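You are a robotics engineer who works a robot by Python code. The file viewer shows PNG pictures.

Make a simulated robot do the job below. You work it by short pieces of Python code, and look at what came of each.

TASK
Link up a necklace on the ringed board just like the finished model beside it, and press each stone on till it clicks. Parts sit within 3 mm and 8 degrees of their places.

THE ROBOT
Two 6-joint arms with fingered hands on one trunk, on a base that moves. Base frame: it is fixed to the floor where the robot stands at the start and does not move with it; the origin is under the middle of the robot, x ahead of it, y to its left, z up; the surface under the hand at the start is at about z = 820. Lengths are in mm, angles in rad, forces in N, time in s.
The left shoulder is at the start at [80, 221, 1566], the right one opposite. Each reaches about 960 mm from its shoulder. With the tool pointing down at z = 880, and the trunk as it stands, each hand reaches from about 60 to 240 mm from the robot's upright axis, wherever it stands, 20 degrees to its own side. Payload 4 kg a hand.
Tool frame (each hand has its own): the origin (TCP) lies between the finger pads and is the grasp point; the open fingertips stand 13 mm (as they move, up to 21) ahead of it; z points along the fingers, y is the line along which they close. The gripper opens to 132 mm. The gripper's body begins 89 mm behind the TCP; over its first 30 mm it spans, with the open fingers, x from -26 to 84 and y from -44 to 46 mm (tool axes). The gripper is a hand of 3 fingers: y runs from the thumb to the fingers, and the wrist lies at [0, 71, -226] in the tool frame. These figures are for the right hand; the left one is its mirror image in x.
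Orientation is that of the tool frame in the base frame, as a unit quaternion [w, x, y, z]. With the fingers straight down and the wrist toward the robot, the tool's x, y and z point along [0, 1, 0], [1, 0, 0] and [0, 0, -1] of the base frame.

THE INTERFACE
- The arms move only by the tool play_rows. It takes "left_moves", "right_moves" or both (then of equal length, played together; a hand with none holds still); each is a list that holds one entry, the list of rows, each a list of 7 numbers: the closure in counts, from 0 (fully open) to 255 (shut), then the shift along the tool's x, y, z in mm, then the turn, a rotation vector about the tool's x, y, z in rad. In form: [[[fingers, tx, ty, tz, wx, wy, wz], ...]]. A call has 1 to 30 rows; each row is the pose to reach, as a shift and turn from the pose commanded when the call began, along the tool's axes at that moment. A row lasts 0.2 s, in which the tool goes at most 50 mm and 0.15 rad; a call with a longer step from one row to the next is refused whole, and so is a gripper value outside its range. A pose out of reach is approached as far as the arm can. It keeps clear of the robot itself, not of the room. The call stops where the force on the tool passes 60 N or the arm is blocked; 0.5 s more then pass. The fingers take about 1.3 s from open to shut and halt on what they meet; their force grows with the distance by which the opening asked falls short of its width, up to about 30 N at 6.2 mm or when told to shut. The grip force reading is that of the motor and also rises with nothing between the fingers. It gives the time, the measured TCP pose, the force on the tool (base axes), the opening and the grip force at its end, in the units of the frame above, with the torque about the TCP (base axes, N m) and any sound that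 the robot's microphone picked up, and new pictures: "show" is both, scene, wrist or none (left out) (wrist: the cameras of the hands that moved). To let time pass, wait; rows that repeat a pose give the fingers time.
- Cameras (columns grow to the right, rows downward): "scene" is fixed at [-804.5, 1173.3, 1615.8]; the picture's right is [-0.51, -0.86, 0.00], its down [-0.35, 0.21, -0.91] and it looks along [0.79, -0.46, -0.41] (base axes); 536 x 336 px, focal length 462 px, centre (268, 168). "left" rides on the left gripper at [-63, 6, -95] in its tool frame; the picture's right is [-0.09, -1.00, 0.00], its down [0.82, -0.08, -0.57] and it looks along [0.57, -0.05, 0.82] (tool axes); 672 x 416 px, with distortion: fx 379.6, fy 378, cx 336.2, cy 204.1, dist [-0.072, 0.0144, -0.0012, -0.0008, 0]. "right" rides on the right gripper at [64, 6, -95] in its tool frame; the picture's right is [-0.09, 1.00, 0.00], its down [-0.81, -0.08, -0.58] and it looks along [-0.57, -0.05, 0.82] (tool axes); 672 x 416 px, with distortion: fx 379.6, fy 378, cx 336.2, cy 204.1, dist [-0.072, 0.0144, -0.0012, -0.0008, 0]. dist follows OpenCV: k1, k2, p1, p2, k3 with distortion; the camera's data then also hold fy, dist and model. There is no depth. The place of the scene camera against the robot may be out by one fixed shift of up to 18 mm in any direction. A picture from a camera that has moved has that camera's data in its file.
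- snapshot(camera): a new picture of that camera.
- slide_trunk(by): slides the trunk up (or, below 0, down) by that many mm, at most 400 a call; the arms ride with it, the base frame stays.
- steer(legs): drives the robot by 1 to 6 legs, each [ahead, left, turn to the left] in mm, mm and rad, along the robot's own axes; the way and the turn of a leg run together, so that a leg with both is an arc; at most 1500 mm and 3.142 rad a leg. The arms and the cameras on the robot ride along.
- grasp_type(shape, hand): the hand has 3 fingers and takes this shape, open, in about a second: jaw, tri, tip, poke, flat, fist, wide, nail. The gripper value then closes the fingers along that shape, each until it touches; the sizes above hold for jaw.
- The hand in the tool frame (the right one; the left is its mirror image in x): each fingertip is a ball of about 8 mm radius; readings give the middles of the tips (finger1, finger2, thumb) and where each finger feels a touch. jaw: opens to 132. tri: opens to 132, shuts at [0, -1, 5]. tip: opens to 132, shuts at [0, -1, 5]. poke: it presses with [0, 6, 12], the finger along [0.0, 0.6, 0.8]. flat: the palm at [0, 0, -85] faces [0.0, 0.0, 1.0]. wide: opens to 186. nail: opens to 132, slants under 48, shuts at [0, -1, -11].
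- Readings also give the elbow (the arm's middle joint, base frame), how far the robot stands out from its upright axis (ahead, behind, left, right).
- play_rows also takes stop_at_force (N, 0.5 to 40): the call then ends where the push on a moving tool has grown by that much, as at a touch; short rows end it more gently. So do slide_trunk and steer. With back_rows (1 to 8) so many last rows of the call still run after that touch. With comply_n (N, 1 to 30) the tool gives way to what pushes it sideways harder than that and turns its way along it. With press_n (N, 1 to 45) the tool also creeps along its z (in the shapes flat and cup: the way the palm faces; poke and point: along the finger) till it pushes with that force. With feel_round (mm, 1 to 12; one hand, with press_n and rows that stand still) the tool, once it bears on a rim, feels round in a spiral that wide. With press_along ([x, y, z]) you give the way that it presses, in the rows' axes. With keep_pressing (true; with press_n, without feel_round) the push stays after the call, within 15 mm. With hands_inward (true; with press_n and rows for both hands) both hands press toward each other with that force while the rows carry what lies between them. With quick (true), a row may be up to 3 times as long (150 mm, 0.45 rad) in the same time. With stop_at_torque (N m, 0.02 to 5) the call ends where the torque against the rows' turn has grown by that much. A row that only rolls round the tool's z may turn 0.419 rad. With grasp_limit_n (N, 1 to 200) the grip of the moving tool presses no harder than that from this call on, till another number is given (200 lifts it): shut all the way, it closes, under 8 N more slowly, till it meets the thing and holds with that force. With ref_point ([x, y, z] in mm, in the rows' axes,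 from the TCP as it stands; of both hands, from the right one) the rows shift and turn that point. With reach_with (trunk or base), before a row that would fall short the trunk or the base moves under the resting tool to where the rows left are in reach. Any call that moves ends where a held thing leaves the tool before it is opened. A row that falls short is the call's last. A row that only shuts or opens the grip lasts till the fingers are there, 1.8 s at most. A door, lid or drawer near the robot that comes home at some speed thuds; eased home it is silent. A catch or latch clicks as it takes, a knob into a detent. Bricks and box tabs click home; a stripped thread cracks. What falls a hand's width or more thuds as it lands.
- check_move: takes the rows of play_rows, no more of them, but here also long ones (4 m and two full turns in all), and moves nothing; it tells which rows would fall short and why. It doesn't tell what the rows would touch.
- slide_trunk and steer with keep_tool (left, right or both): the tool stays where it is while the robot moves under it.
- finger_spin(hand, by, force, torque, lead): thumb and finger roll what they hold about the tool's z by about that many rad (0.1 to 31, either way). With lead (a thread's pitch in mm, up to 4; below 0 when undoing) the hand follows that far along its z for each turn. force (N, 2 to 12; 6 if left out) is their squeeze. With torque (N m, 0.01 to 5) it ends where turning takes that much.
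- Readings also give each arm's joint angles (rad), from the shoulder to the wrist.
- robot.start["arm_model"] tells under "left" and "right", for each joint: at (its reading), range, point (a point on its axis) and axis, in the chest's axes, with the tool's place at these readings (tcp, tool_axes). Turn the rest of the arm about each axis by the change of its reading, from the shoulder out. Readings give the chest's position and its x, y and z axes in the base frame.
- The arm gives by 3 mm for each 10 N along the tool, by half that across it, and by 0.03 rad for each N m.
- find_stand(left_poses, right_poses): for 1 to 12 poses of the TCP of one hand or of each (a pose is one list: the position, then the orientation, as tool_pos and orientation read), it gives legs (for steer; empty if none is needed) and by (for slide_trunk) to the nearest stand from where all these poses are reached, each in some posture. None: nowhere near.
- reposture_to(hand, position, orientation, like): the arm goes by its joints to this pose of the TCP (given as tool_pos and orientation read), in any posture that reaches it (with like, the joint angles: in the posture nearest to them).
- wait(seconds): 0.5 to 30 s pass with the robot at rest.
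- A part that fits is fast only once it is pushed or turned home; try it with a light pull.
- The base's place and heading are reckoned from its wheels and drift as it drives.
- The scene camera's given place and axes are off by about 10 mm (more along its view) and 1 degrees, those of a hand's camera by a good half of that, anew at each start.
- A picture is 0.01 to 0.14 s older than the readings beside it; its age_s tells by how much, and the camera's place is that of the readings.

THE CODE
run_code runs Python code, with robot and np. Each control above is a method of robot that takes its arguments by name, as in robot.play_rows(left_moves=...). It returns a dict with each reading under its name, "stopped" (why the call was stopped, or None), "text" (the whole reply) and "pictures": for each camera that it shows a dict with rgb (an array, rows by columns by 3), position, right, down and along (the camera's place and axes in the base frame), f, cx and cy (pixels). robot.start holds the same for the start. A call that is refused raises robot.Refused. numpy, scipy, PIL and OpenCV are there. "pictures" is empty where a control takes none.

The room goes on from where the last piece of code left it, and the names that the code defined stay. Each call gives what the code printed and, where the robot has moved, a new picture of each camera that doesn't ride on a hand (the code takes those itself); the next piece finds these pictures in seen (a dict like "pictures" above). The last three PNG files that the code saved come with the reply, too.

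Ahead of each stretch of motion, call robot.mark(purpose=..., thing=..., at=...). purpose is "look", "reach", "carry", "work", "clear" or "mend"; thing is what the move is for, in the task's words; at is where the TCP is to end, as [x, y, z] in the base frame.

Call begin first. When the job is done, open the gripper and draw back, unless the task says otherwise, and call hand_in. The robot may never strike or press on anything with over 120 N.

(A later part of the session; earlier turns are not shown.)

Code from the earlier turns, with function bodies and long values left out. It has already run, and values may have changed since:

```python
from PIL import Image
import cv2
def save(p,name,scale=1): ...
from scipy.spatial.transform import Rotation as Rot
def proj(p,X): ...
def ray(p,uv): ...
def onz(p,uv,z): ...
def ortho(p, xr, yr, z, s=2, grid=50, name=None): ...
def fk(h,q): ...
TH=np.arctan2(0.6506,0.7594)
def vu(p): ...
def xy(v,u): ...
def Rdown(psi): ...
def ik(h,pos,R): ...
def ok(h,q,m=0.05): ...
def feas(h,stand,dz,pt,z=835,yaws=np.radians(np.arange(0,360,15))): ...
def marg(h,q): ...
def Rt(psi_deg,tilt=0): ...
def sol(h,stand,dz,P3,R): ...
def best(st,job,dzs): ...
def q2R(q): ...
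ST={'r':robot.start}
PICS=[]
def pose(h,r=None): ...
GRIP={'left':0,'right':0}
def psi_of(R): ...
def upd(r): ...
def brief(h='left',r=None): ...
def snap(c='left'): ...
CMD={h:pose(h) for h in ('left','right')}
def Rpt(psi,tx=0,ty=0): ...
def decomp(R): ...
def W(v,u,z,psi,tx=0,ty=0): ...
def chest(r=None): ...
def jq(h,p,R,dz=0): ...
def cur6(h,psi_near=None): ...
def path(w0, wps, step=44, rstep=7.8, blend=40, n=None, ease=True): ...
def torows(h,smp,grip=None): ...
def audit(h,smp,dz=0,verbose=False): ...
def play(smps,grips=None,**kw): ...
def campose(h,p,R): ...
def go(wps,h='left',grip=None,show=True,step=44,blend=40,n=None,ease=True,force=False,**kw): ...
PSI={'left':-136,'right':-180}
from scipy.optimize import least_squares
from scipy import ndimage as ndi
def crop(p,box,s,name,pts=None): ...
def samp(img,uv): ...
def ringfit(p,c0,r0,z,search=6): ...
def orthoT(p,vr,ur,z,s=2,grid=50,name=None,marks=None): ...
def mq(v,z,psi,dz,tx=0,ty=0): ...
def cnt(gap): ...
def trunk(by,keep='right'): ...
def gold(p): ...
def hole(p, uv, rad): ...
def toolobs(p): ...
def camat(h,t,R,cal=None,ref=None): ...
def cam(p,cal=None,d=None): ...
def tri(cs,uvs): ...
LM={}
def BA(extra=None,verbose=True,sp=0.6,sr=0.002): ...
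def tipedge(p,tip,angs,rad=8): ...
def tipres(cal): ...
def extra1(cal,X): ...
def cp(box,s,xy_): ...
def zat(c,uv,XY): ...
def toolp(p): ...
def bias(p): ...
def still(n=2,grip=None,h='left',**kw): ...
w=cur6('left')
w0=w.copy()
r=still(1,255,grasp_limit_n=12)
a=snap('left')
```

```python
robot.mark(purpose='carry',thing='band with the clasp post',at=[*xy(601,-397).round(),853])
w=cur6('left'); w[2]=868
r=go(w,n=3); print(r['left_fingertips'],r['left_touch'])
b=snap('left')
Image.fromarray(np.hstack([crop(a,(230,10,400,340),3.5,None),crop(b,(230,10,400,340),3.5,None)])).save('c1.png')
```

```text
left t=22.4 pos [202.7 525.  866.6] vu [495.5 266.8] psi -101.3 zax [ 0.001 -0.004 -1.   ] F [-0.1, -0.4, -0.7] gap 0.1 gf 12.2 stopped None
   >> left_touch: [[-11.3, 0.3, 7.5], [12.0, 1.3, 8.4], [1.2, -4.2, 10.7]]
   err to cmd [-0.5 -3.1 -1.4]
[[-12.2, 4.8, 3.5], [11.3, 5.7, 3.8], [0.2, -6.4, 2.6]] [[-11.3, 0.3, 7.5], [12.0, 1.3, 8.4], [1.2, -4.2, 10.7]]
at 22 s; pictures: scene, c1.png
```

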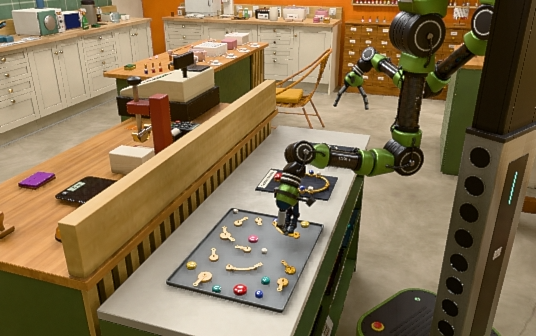

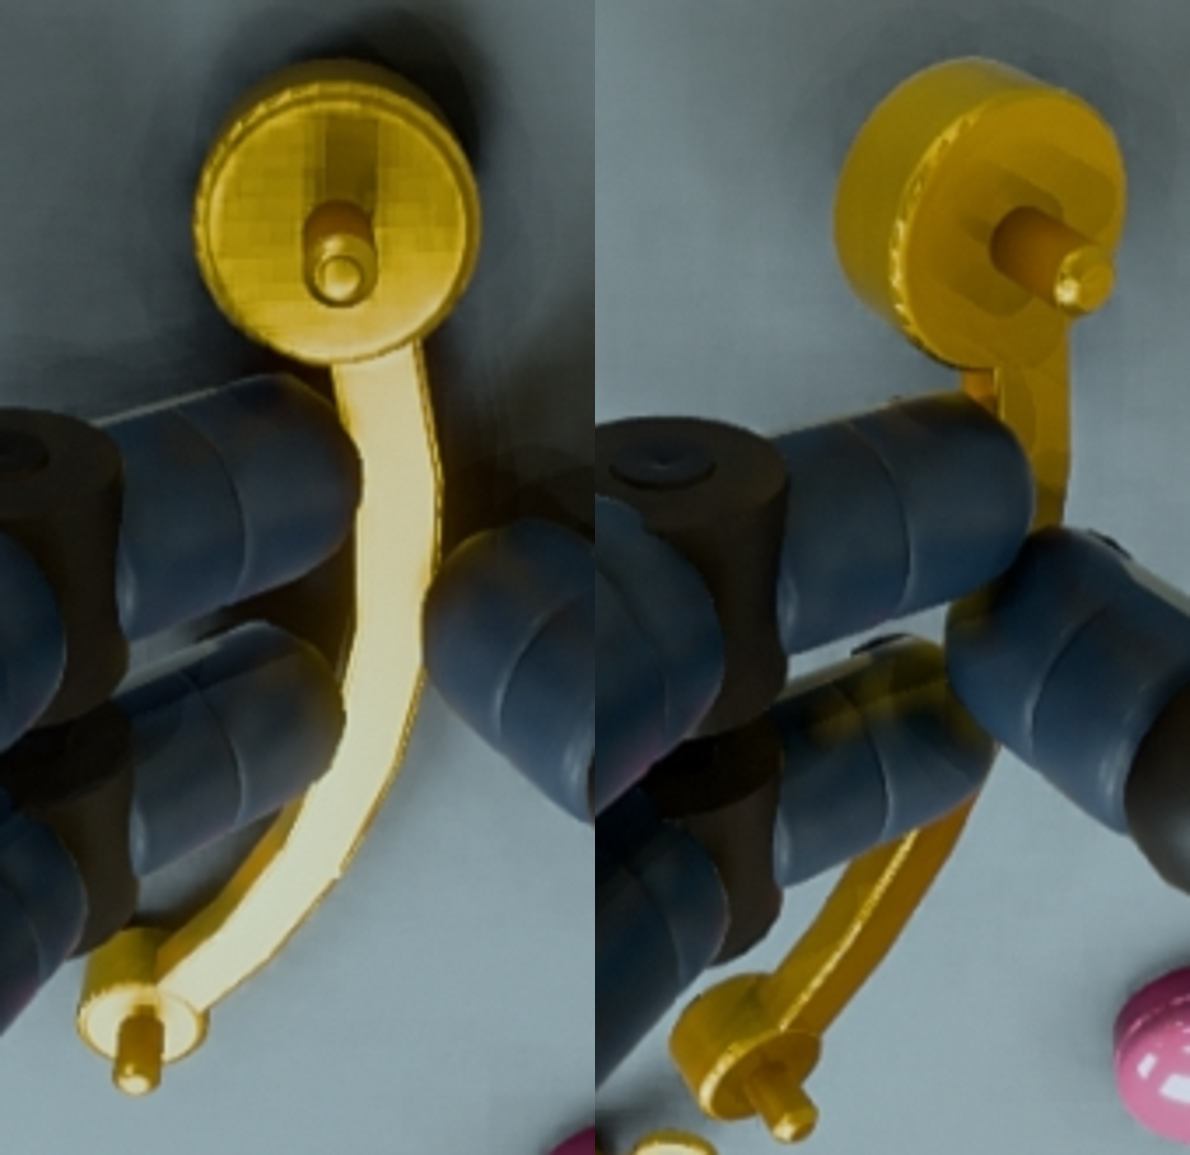

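```python
robot.mark(purpose='mend',thing='band with the clasp post',at=[203,526,843])
w0=cur6('left'); s=np.array([w0]*10); s[:,2]=[861,854,850.5,848.5,847,845.8,844.6,843.4,842.2,841]
r=play({'left':s},stop_at_force=2.0); brief(); print(r['left_fingertips'])
def resync(w,h='left',dz=0.4):
    if ST['r']['stopped']: CMD[h]=(np.array([*w[:2],pose(h)[0][2]+dz]),Rpt(*w[3:]))
resync(w0)
a=snap('left'); save(a,'left.png',1.8)
```

```text
left t=25.6 pos [203.1 524.7 841. ] vu [495.6 266.3] psi -101.3 zax [ 0.001 -0.004 -1.   ] F [-0.2, 0.3, 1.1] gap 0.1 gf 12.0 stopped stopped in row 10 (left hand): the force on the tool changed by as much as was asked; the commanded pose now lies on the row's line, as far along as the tool got
   >> left_touch: [[-11.9, 0.2, 7.2], [12.6, 1.3, 7.7], [0.9, -4.5, 10.2]]
[[-12.2, 4.8, 3.5], [12.5, 6.0, 4.0], [0.2, -6.4, 2.6]]
at 26 s; pictures: scene, left.png
```

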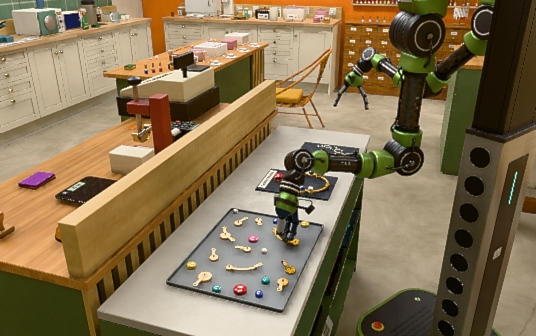

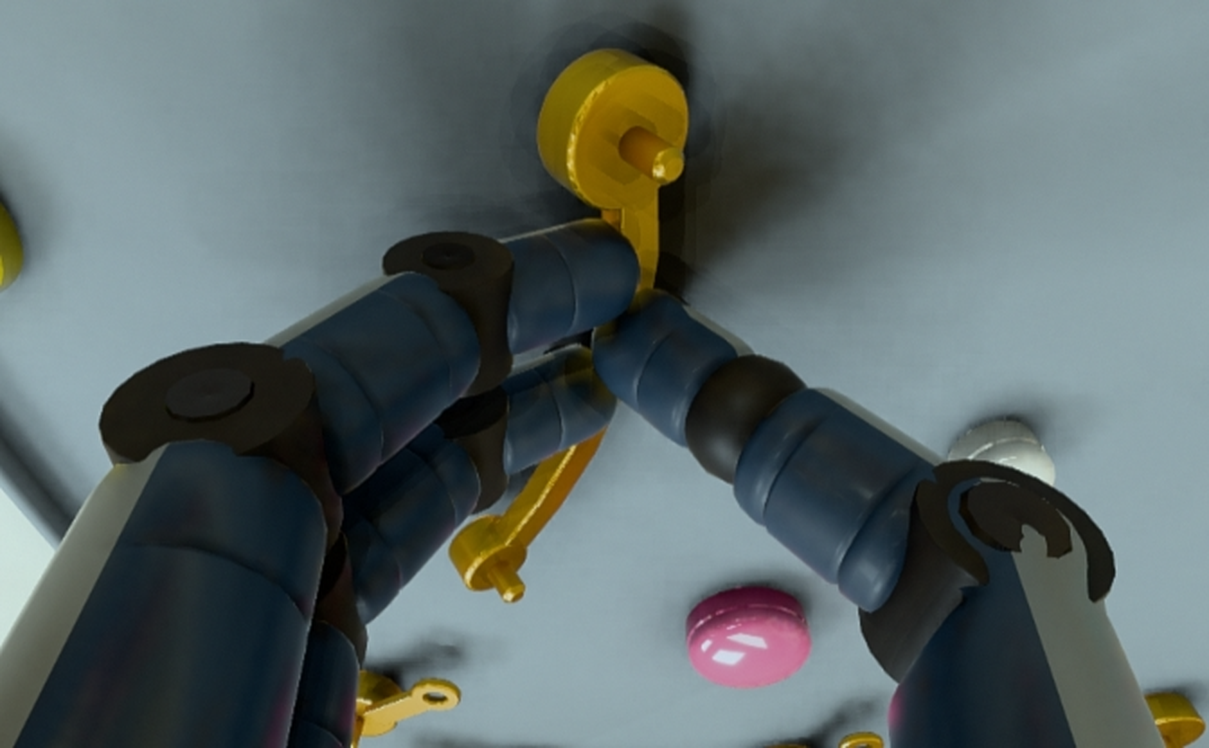

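```python
def grips(seq,h='left',**kw):
    r=upd(robot.play_rows(**{h+'_moves':[[[float(g),0,0,0,0,0,0] for g in seq]]},**kw)); GRIP[h]=float(seq[-1]); return r
r=grips([cnt(6),cnt(12),cnt(36)]); brief(); print(r['left_fingertips'])
a=snap('left'); save(a,'left.png',2.3)
```

```text
left t=27.3 pos [202.8 526.7 841.6] vu [496.7 268. ] psi -101.3 zax [ 0.001 -0.004 -1.   ] F [-0.1, 0.3, -0.4] gap 35.0 gf 0.0 stopped None
[[-11.7, 25.0, 4.6], [11.9, 26.1, 5.0], [0.1, -26.8, 4.3]]
at 27 s; pictures: scene, left.png
```

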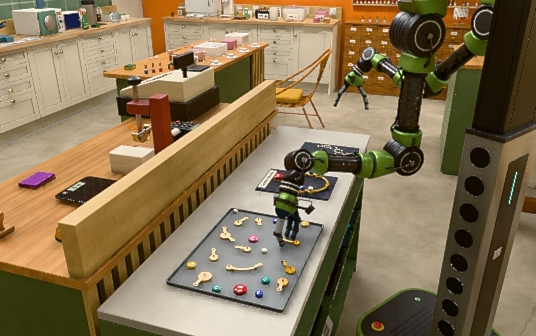

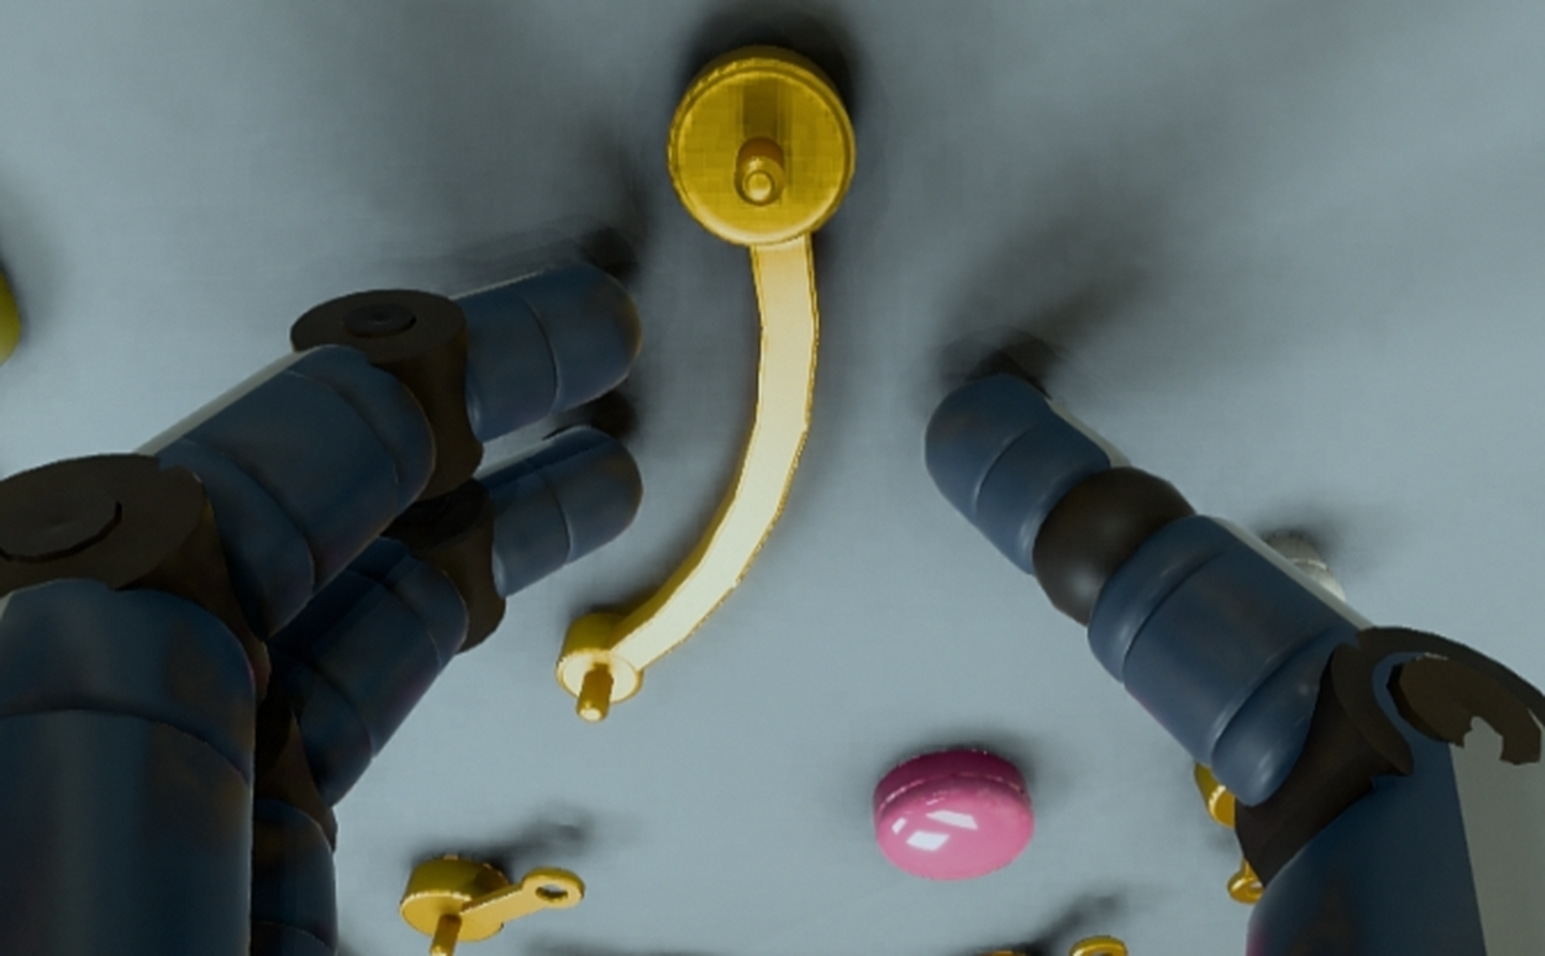

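```python
ZF=825.8; ZB=839.5   # tray floor, board top (first estimates)
def samp3(rgb,uv): return np.stack([ndi.map_coordinates(rgb[...,k].astype(float),[uv[...,1],uv[...,0]],order=3 if False else 1,mode='nearest') for k in range(3)],-1)
def fingermask(c,X,h='left'):
    # True where the pixel at X is on a (dark blue) finger
    v=samp3(c['rgb'],proj(c,X)); return (v.max(-1)<95)&(v[...,2]>=v[...,0]+4)
def circfit(c,c0,r,z,angs=None,search=1.5,freer=False,iters=3,minc=12):
    c0=np.array(c0[:2],float); an=np.radians(np.arange(0,360,6) if angs is None else np.array(angs,float))+TH
    U=np.stack([np.cos(an),np.sin(an),0*an],1); s=search
    for it in range(iters):
        rs=np.arange(-s-.4,s+.41,0.05); X=np.r_[c0,z]+U[:,None]*(r+rs)[None,:,None]; uv=proj(c,X); v=samp3(c['rgb'],uv)
        v=ndi.gaussian_filter1d(v,2.5,axis=1); g=np.linalg.norm(np.gradient(v,axis=1),axis=-1)*20
        g[:,:8]=0; g[:,-8:]=0; gw=g*np.exp(-0.5*(rs/(s*0.9))**2); k=gw.argmax(1)
        for j in range(len(k)):
            while 0<k[j]<len(rs)-1 and max(g[j,k[j]-1],g[j,k[j]+1])>g[j,k[j]]: k[j]+=1 if g[j,k[j]+1]>g[j,k[j]-1] else -1
        inimg=(uv[...,0].min(1)>1)&(uv[...,0].max(1)<670)&(uv[...,1].min(1)>1)&(uv[...,1].max(1)<414)
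        good=(g[np.arange(len(k)),k]>minc)&inimg
        Q=c0+U[good,:2]*(r+rs[k[good]])[:,None]
        if freer:
            f=least_squares(lambda x:np.linalg.norm(Q-x[:2],axis=1)-x[2],[*c0,r],loss='cauchy',f_scale=0.15); r=f.x[2]
        else: f=least_squares(lambda x:np.linalg.norm(Q-x[:2],axis=1)-r,c0,loss='cauchy',f_scale=0.15)
        c0=f.x[:2]; s=max(0.6,s*0.6)
    return c0,r,float(np.median(np.abs(f.fun))),int((np.abs(f.fun)<0.25).sum())
def circ(X,r,n=48,R=None):
    a=np.linspace(0,2*np.pi,n,endpoint=False); U=np.stack([np.cos(a),np.sin(a),0*a],1)*r
    return np.asarray(X,float)+(U if R is None else U@R.T)
def overlay(c,groups,name,pad=14,maxw=1400,maxh=950,box=None,raw=False):
    cols=[(255,0,0),(0,255,0),(0,128,255),(255,0,255),(255,255,255),(0,255,255)]
    uvs=[proj(c,np.reshape(g,(-1,3))) for g in groups]; al=np.vstack(uvs)
    if box is None:
        box=(max(0,int(al[:,0].min())-pad),max(0,int(al[:,1].min())-pad),min(672,int(al[:,0].max())+pad),min(416,int(al[:,1].max())+pad))
    s=max(1,min(10,int(min(maxw/(box[2]-box[0])/(2 if raw else 1),maxh/(box[3]-box[1])))))
    im=crop(c,box,s,None); im0=im.copy()
    for j,uv in enumerate(uvs):
        for q in uv: cv2.circle(im,(int(round((q[0]+.5-box[0])*s-.5)),int(round((q[1]+.5-box[1])*s-.5))),1,cols[j%6],-1)
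    if raw: im=np.hstack([im0,im])
    if name: Image.fromarray(im).save(name); print(name,'box',box,'scale',s)
    return im
def postw(X,zt): return np.vstack([circ([X[0],X[1],zt],2.45,16),circ([X[0],X[1],zt+8.3],1.5,12)])
c=cam(a); zt=ZF+8
D0=onz(c,np.array([762,152])/2.3,zt)[0]; E0=onz(c,np.array([599,672])/2.3,zt)[0]
D=circfit(c,D0,10,zt,freer=True); E=circfit(c,E0,7,zt,freer=True); print(vu(D[0]),D[1:],vu(E[0]),E[1:],np.linalg.norm(D[0]-E[0]))
overlay(c,[np.vstack([circ([*D[0],zt],D[1]),postw(D[0],zt)])],'c1.png',raw=True);overlay(c,[np.vstack([circ([*E[0],zt],E[1]),postw(E[0],zt)])],'c2.png',raw=True)
t,R=toolp(a); print(R.T@(np.r_[D[0],zt]-t),R.T@(np.r_[E[0],zt]-t),bias(a))
```

```text
[463.5504287  270.30615362] (np.float64(9.891706900627172), 0.046736009915752774, 57) [542.09002195 234.24258126] (np.float64(6.347486339518015), 0.1367095774838507, 42) 86.42365971723297
c1.png box (276, 11, 385, 120) scale 6
c2.png box (228, 267, 290, 328) scale 10
[-32.68959531   4.39687489   7.7551954 ] [51.39380213 24.37263717  7.74272136] (array([-0.70370701, -1.42866247,  0.11236063]), array([ 0.20054894, -0.17874392, -0.05096432]))
at 27 s; pictures: c1.png, c2.png
```

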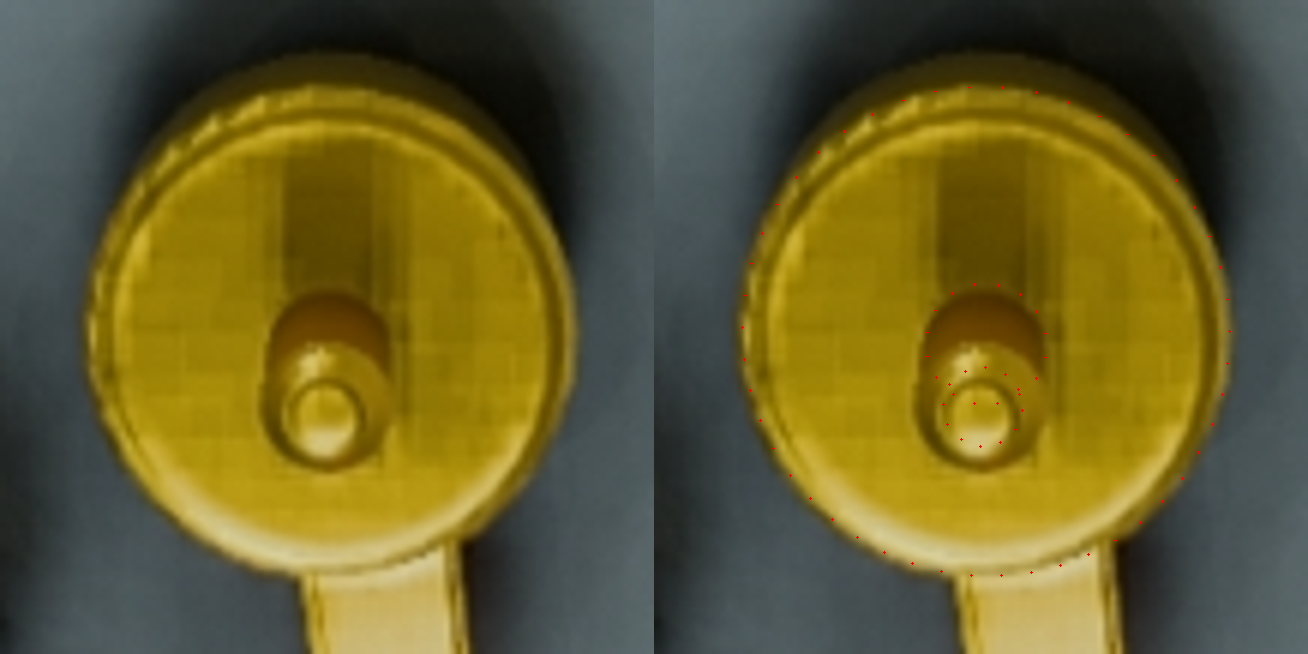

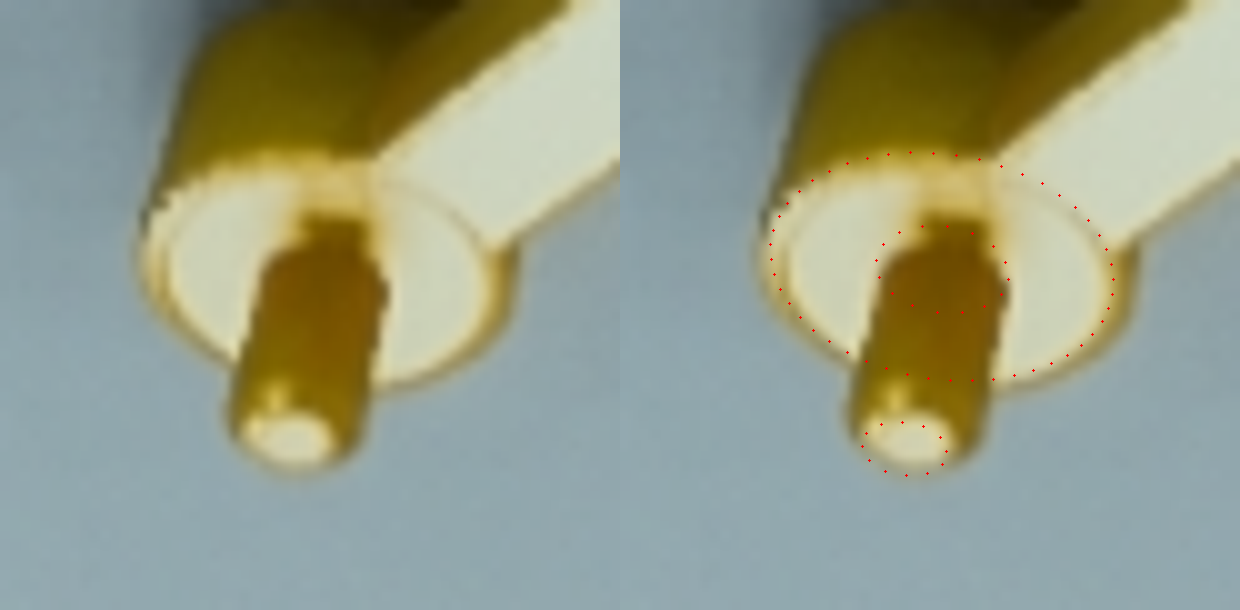

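```python
def ycen(r): s=np.sqrt((r+8)**2-144); return (s+r+8.3)/2-s
p0,R0=CMD['left']; w0=cur6('left'); tgt=p0+R0@np.array([-32.7,4.4-ycen(10),0]); w1=w0.copy(); w1[:2]=tgt[:2]
robot.mark(purpose='mend',thing='band with the clasp post',at=[*tgt[:2].round(),840])
s=np.array([w0+(w1-w0)*f for f in (0.25,0.65,0.93,1)]); s[:,2]=[843,843.5,842.8,842]
play({'left':s}); 
s=np.array([w1]*4); s[:,2]=[841,840,839.2,838.4]
r=play({'left':s},stop_at_force=2.0); resync(w1); brief(); print(r['left_fingertips'])
a0=snap('left')
r=grips([255],grasp_limit_n=5); brief(); print(r['left_fingertips'])
a=snap('left')
Image.fromarray(np.hstack([crop(a0,(230,90,440,370),3.3,None),crop(a,(230,90,440,370),3.3,None)])).save('c1.png')
```

```text
left t=30.1 pos [175.  508.9 839. ] vu [464.  272.6] psi -101.3 zax [-0.001 -0.002 -1.   ] F [0.1, 0.7, 1.1] gap 35.5 gf 0.0 stopped stopped in row 4 (left hand): the force on the tool changed by as much as was asked; the commanded pose now lies on the row's line, as far along as the tool got
   >> left_touch: [-, -, [-0.6, -29.9, 14.5]]
[[-11.7, 25.0, 4.6], [11.9, 26.1, 5.0], [0.1, -26.8, 4.3]]
left t=30.9 pos [175.3 508.4 839.1] vu [463.9 272. ] psi -101.3 zax [-0.001 -0.002 -1.   ] F [0.3, 0.7, 1.4] gap 18.5 gf 0.0 stopped None
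   >> left_touch: [-, -, [-0.3, -19.4, 14.4]]
[[-11.7, 17.1, 4.4], [11.6, 16.5, 5.5], [-0.2, -17.6, 3.6]]
at 31 s; pictures: scene, c1.png
```

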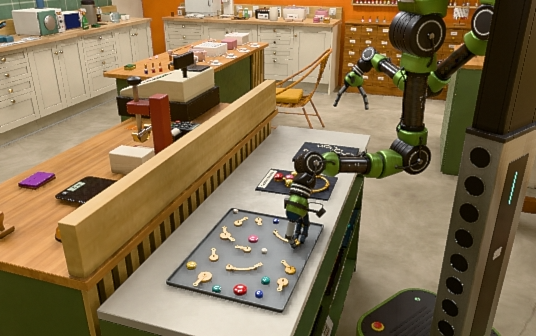

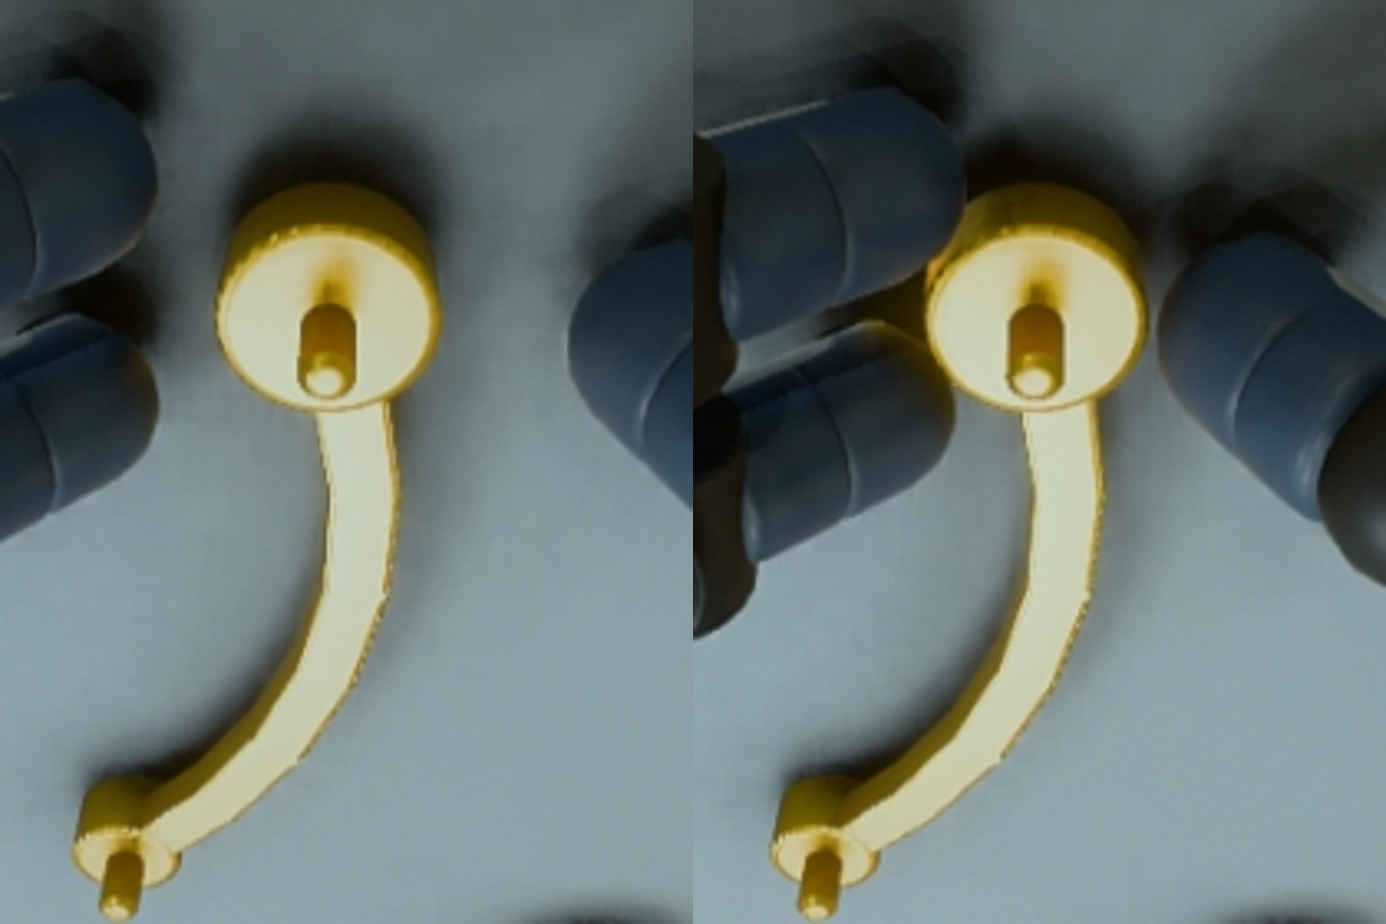

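```python
r=grips([255,255]); brief(); print(r['left_fingertips'])
a=snap('left')
Image.fromarray(np.hstack([crop(a0,(230,90,440,370),3.3,None),crop(a,(230,90,440,370),3.3,None)])).save('c1.png')
```

```text
left t=32.0 pos [175.6 507.5 839.9] vu [463.5 271.2] psi -101.3 zax [-0.001 -0.002 -1.   ] F [1.0, 0.5, 2.3] gap 10.0 gf 4.9 stopped None
   >> left_touch: [[-6.2, 7.7, 6.1], [8.5, 9.2, 6.6], [1.4, -9.5, 7.2]]
[[-11.9, 12.3, 5.4], [11.9, 14.0, 5.5], [-0.2, -15.8, 4.2]]
at 32 s; pictures: scene, c1.png
```

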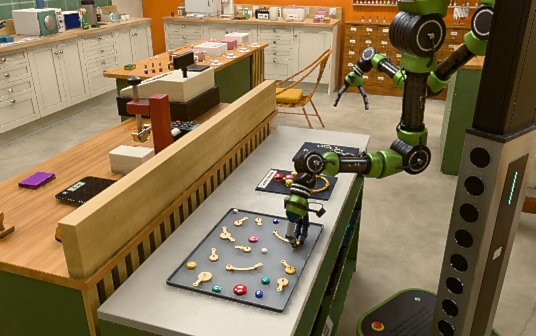

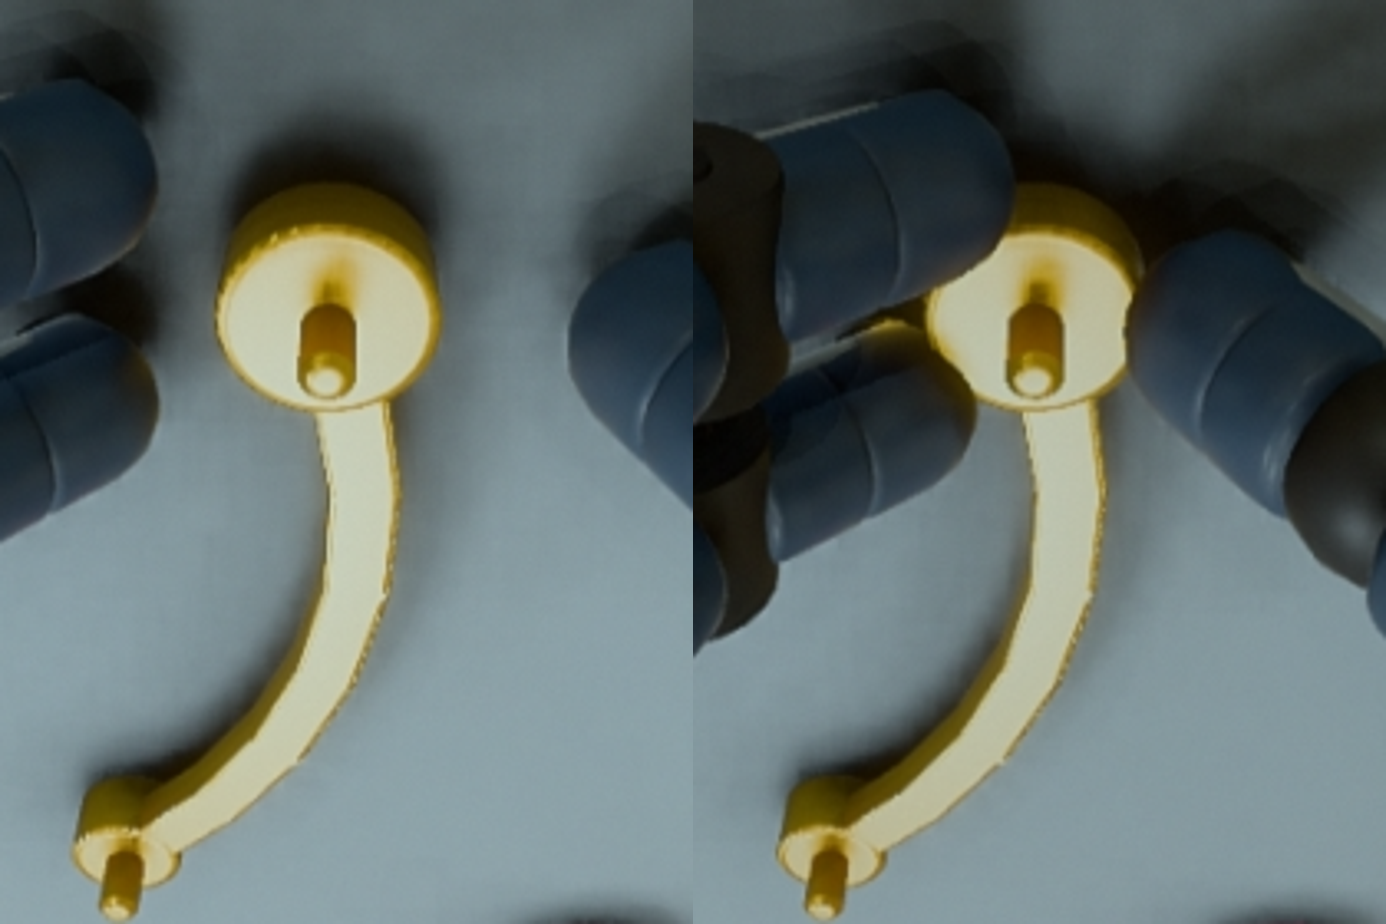

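```python
robot.mark(purpose='carry',thing='band with the clasp post',at=[*xy(575,-382).round(),853])
w=cur6('left'); s=np.array([w]*3); s[:,2]+=[4,11,18]
r=play({'left':s}); brief(); print(r['left_fingertips'])
b=snap('left')
Image.fromarray(np.hstack([crop(a,(230,90,440,370),3.3,None),crop(b,(230,90,440,370),3.3,None)])).save('c1.png')
```

```text
left t=33.1 pos [174.6 509.  857.8] vu [463.8 272.9] psi -101.3 zax [ 0.001 -0.004 -1.   ] F [-0.6, -0.4, -1.1] gap 10.3 gf 4.9 stopped None
   >> left_touch: [[-5.9, 8.5, 5.6], [8.7, 9.0, 7.5], [1.1, -8.3, 6.3]]
[[-12.1, 11.0, 5.2], [11.9, 14.0, 5.5], [-0.3, -14.1, 3.8]]
at 33 s; pictures: scene, c1.png
```

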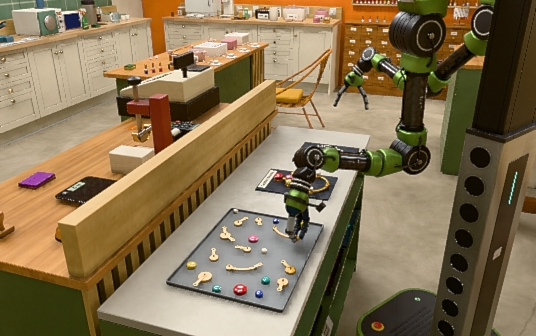

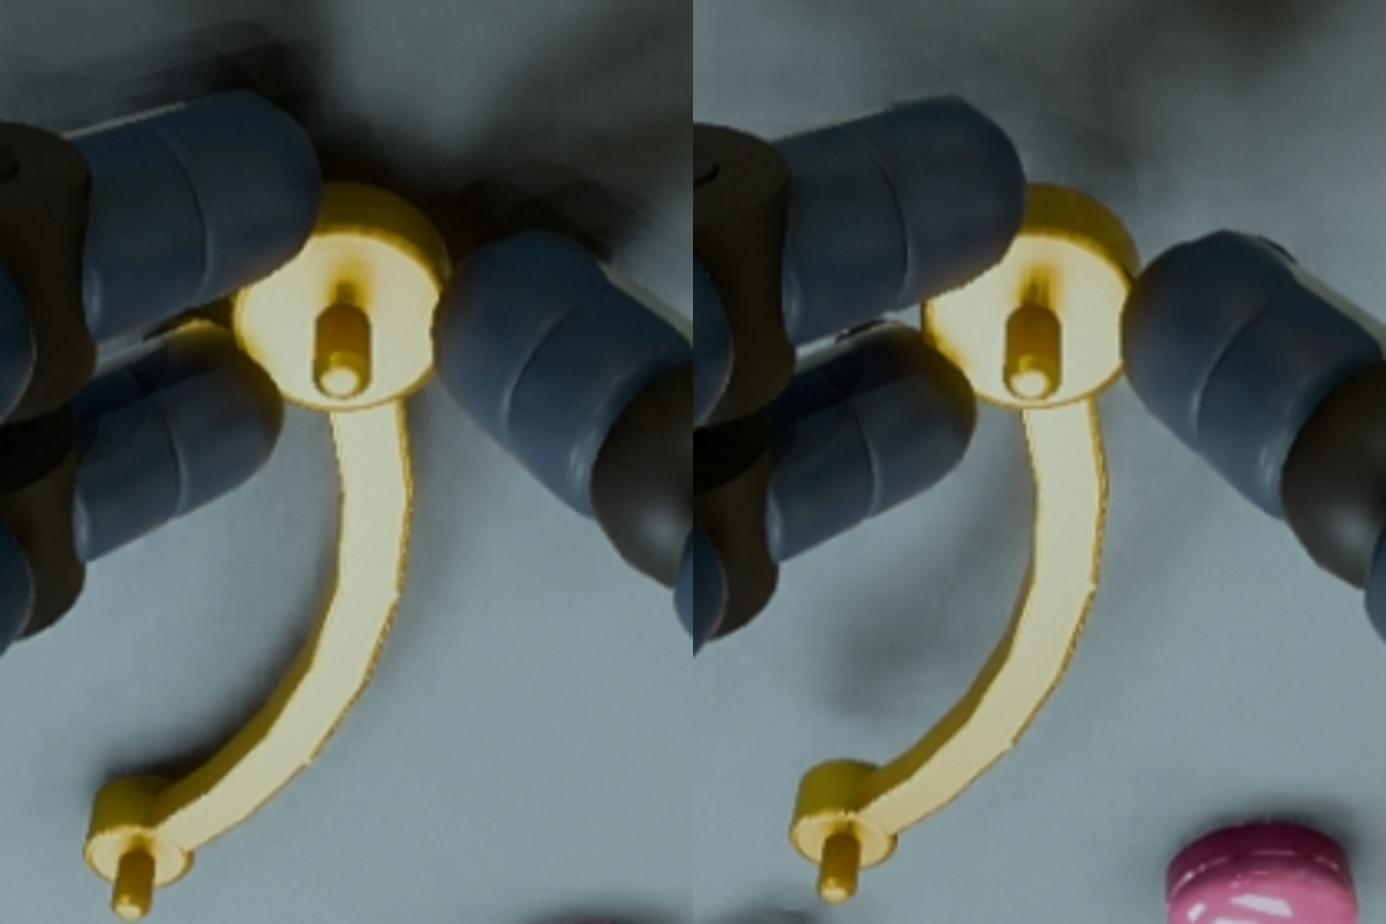

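```python
def intool(p,X): t,R=toolp(p); return R.T@(np.asarray(X)-t)
def place2(A_t,B_t,A_w,B_w,wA=0.5):
    # tool (xy,psi) that brings tool-frame points A_t,B_t onto world points A_w,B_w (tool vertical)
    dt=np.array(B_t[:2])-A_t[:2]; dw=vu(B_w)-vu(A_w)
    psi=np.degrees(np.arctan2(dw[1],dw[0]))-90+np.degrees(np.arctan2(dt[1],dt[0]))
    R=Rpt(psi); m_t=wA*np.array(A_t)+(1-wA)*np.array(B_t); m_w=wA*np.array(A_w[:2])+(1-wA)*np.array(B_w[:2])
    return m_w-(R@m_t)[:2],psi
c=cam(a); zt=toolp(a)[0][2]-6.4
Dt=intool(a,onz(c,cp((230,90),3.3,(341,379)),zt+8.5)[0]); Et=intool(a,onz(c,cp((230,90),3.3,(128,906)),zt+8.5)[0]); print(Dt,Et,np.linalg.norm(Dt-Et))
P2,ps=place2(Dt,Et,LM['wL'],LM['clasp']); print(vu(P2),ps)
tg=np.array([*(P2-[0,-1.8]),874,ps,0,0])
wps=[W(475,262,893,-105),W(560,-20,896,-140),np.r_[tg[:2]+xy(0,15),896,ps,0,0],tg]
s=path(cur6('left',-101),wps,blend=60); audit('left',s,verbose=True)
```

```text
[ 1.26801206  1.08140816 -2.09907264] [82.69833962 20.55197987 -2.11475101] 83.72575263353873
[ 576.09781587 -381.95588857] -130.89194935224904
[470. 268.] [ 875. -103.    0.    0.] [ 1.19 -0.16  0.    2.   -0.46 -1.29 -2.42] 0.58
[483. 234.] [ 892. -108.    0.    0.] [ 1.09 -0.19  0.    2.07 -0.45 -1.34 -2.43] 0.57
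[496. 194.] [ 894. -113.    0.    0.] [ 0.97 -0.22  0.    2.1  -0.47 -1.36 -2.4 ] 0.6
[508. 154.] [ 894. -118.    0.    0.] [ 0.84 -0.23  0.    2.11 -0.49 -1.38 -2.37] 0.63
[520. 113.] [ 895. -123.    0.    0.] [ 0.71 -0.24  0.    2.12 -0.51 -1.4  -2.33] 0.61
[532.  73.] [ 895. -128.    0.    0.] [ 0.58 -0.22  0.    2.11 -0.53 -1.42 -2.3 ] 0.59
[544.  33.] [ 895. -133.    0.    0.] [ 0.46 -0.2   0.    2.09 -0.54 -1.44 -2.27] 0.57
[554.  -8.] [ 896. -137.    0.    0.] [ 0.34 -0.16  0.    2.06 -0.57 -1.47 -2.23] 0.54
[560. -49.] [ 896. -139.    0.    0.] [ 0.23 -0.12  0.    2.02 -0.6  -1.52 -2.16] 0.49
[564. -91.] [ 896. -138.    0.    0.] [ 0.12 -0.07  0.    1.96 -0.64 -1.58 -2.07] 0.42
[ 566. -133.] [ 896. -137.    0.    0.] [ 0.02 -0.01  0.    1.9  -0.67 -1.65 -1.98] 0.36
[ 568. -175.] [ 896. -136.    0.    0.] [-0.07  0.06  0.    1.82 -0.7  -1.71 -1.89] 0.3
[ 570. -217.] [ 896. -135.    0.    0.] [-0.15  0.14  0.    1.73 -0.71 -1.75 -1.81] 0.26
[ 572. -259.] [ 896. -134.    0.    0.] [-0.21  0.22  0.    1.62 -0.72 -1.79 -1.73] 0.22
[ 574. -301.] [ 896. -133.    0.    0.] [-0.27  0.31  0.    1.49 -0.72 -1.81 -1.65] 0.2
[ 576. -342.] [ 895. -132.    0.    0.] [-0.32  0.41  0.    1.34 -0.72 -1.81 -1.56] 0.19
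[ 577. -373.] [ 884. -131.    0.    0.] [-0.35  0.49  0.    1.19 -0.7  -1.79 -1.48] 0.22
[ 577. -381.] [ 874. -131.    0.    0.] [-0.36  0.51  0.    1.13 -0.7  -1.76 -1.45] 0.25
  audit: n 18 min margin 0.19 at 15 max joint step 0.15
at 33 s; pictures: none, as the robot has not moved
```

```python
PSI['left']=-101
r=go(wps,blend=60); print(r['left_fingertips'])
b=snap('left'); br=snap('right'); save(b,'left.png',2.3); _=crop(br,(120,130,450,320),4.5,'right.png')
```

```text
left t=34.8 pos [330.2 418.  897.7] vu [522.7 102.6] psi -124.5 zax [-0.013  0.009 -1.   ] F [-0.3, 0.3, 0.2] gap 0.0 gf 3.1 stopped stopped in row 7 (left hand): the held thing left the tool; the commanded pose is now the measured one
   err to cmd [-355.8  331.4   23.7]
[[-13.1, 6.8, 4.1], [12.2, 6.4, 5.0], [0.7, -7.4, 3.7]]
at 35 s; pictures: scene, left.png, right.png
```

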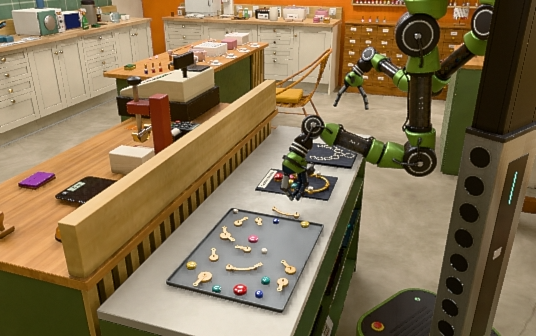

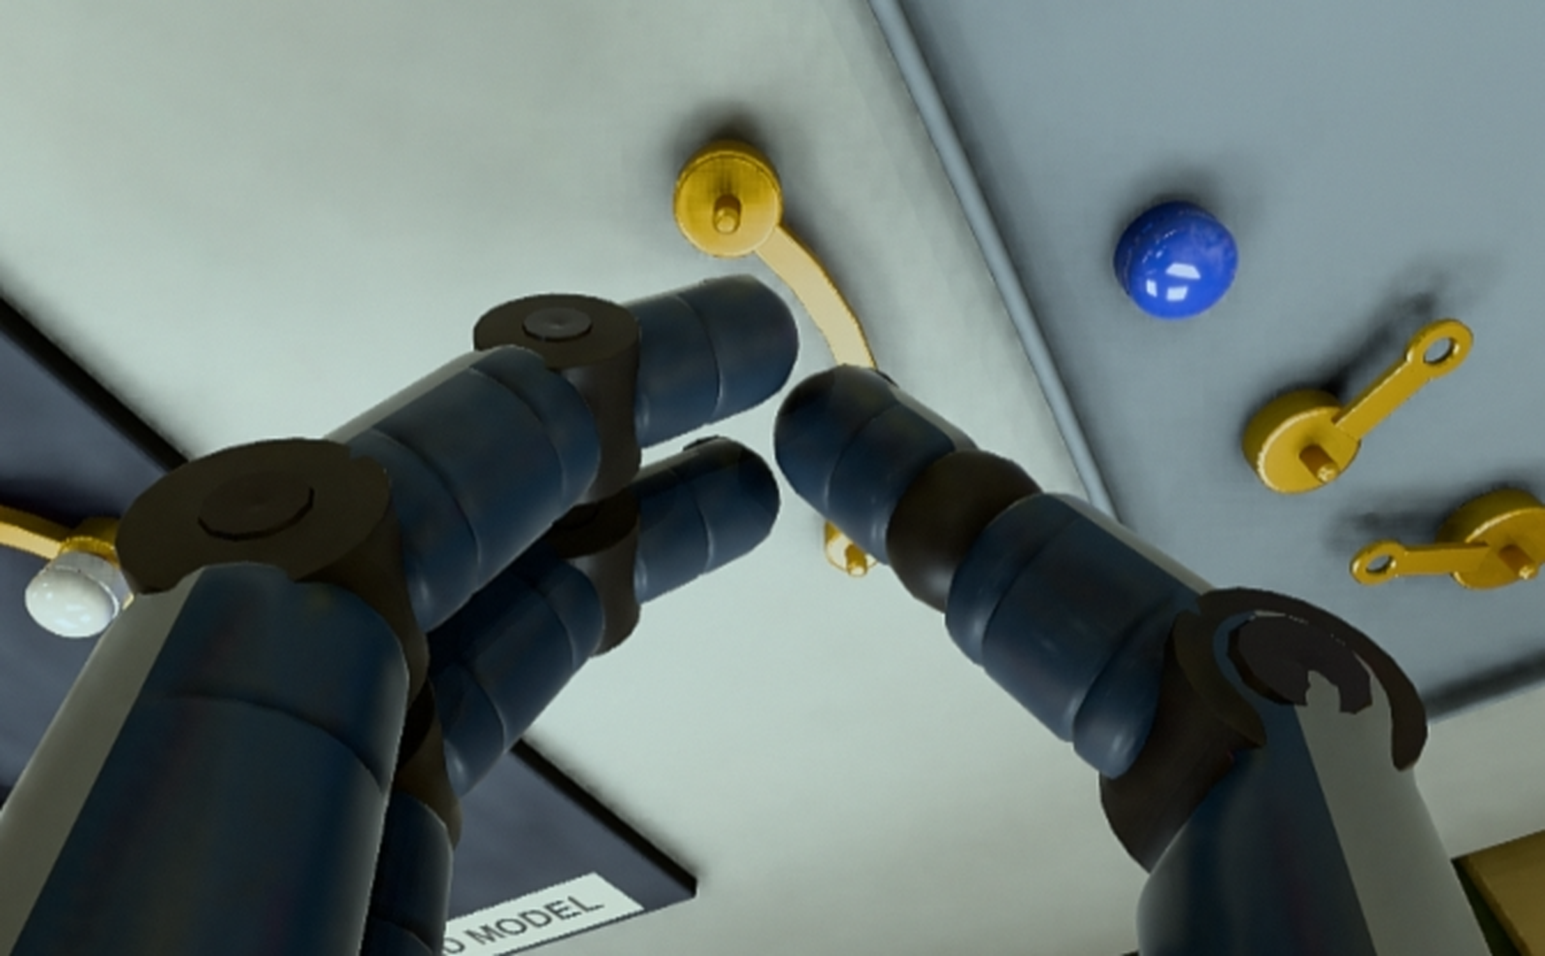

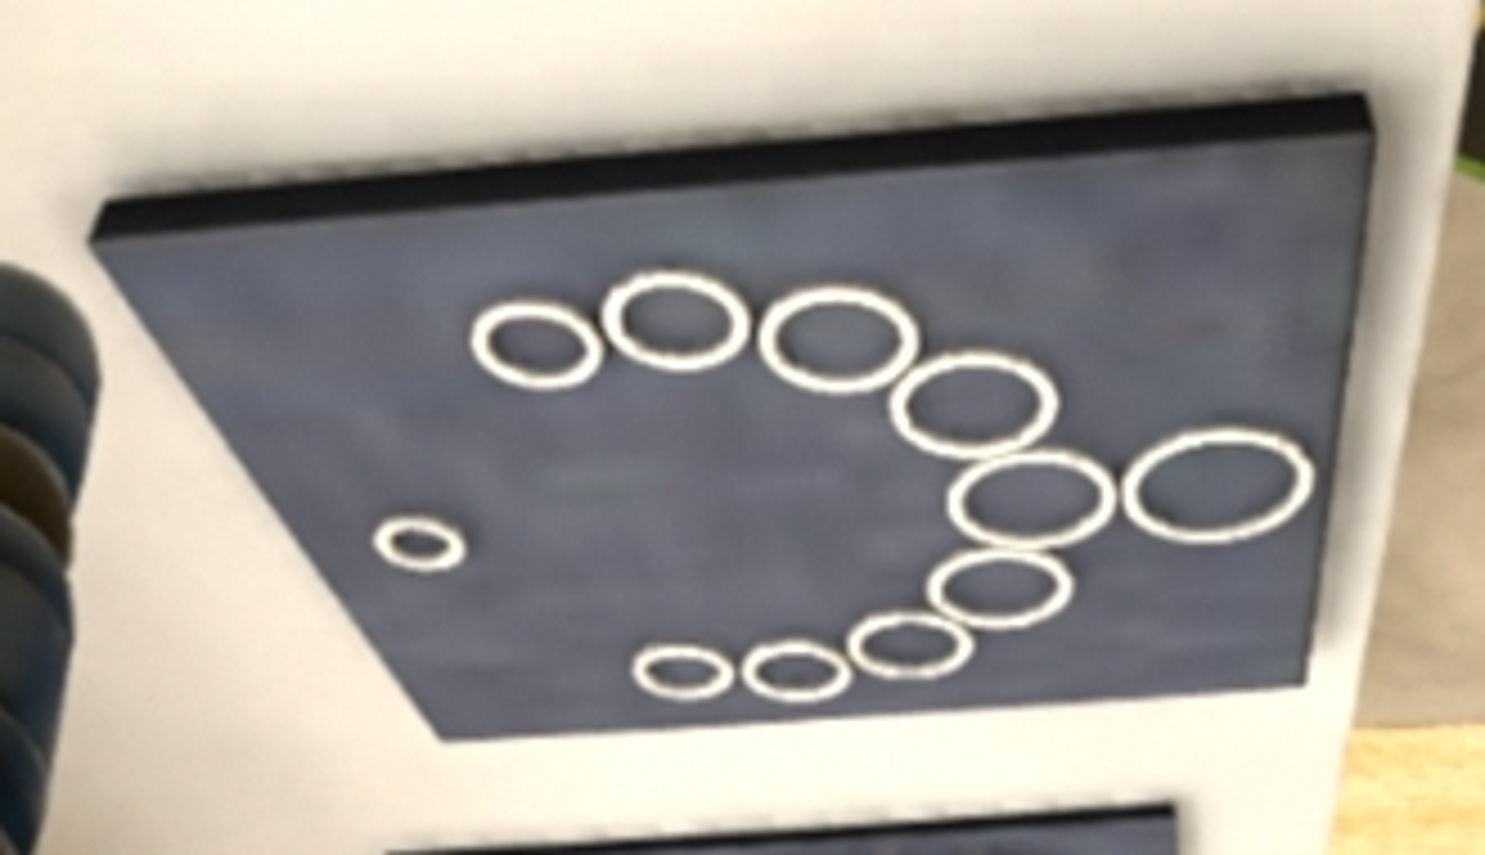

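```python
PSI['left']=-124
pdrop=b
robot.mark(purpose='mend',thing='band with the clasp post',at=[*xy(545,110).round(),840])
r=upd(robot.grasp_type(shape='nail',hand='left')); GRIP['left']=0; brief(); print(r['left_fingertips'],r['left_shape'])
a=snap('left'); save(a,'left.png',2.3)
```

```text
left t=35.7 pos [330.2 418.2 897.3] vu [522.8 102.8] psi -124.4 zax [-0.015  0.011 -1.   ] F [0.7, 0.7, -1.0] gap 130.5 gf 0.1 stopped None
[[-11.8, 70.2, 6.5], [11.8, 65.4, 8.1], [-0.4, -70.3, 5.9]] nail
at 36 s; pictures: scene, left.png
```

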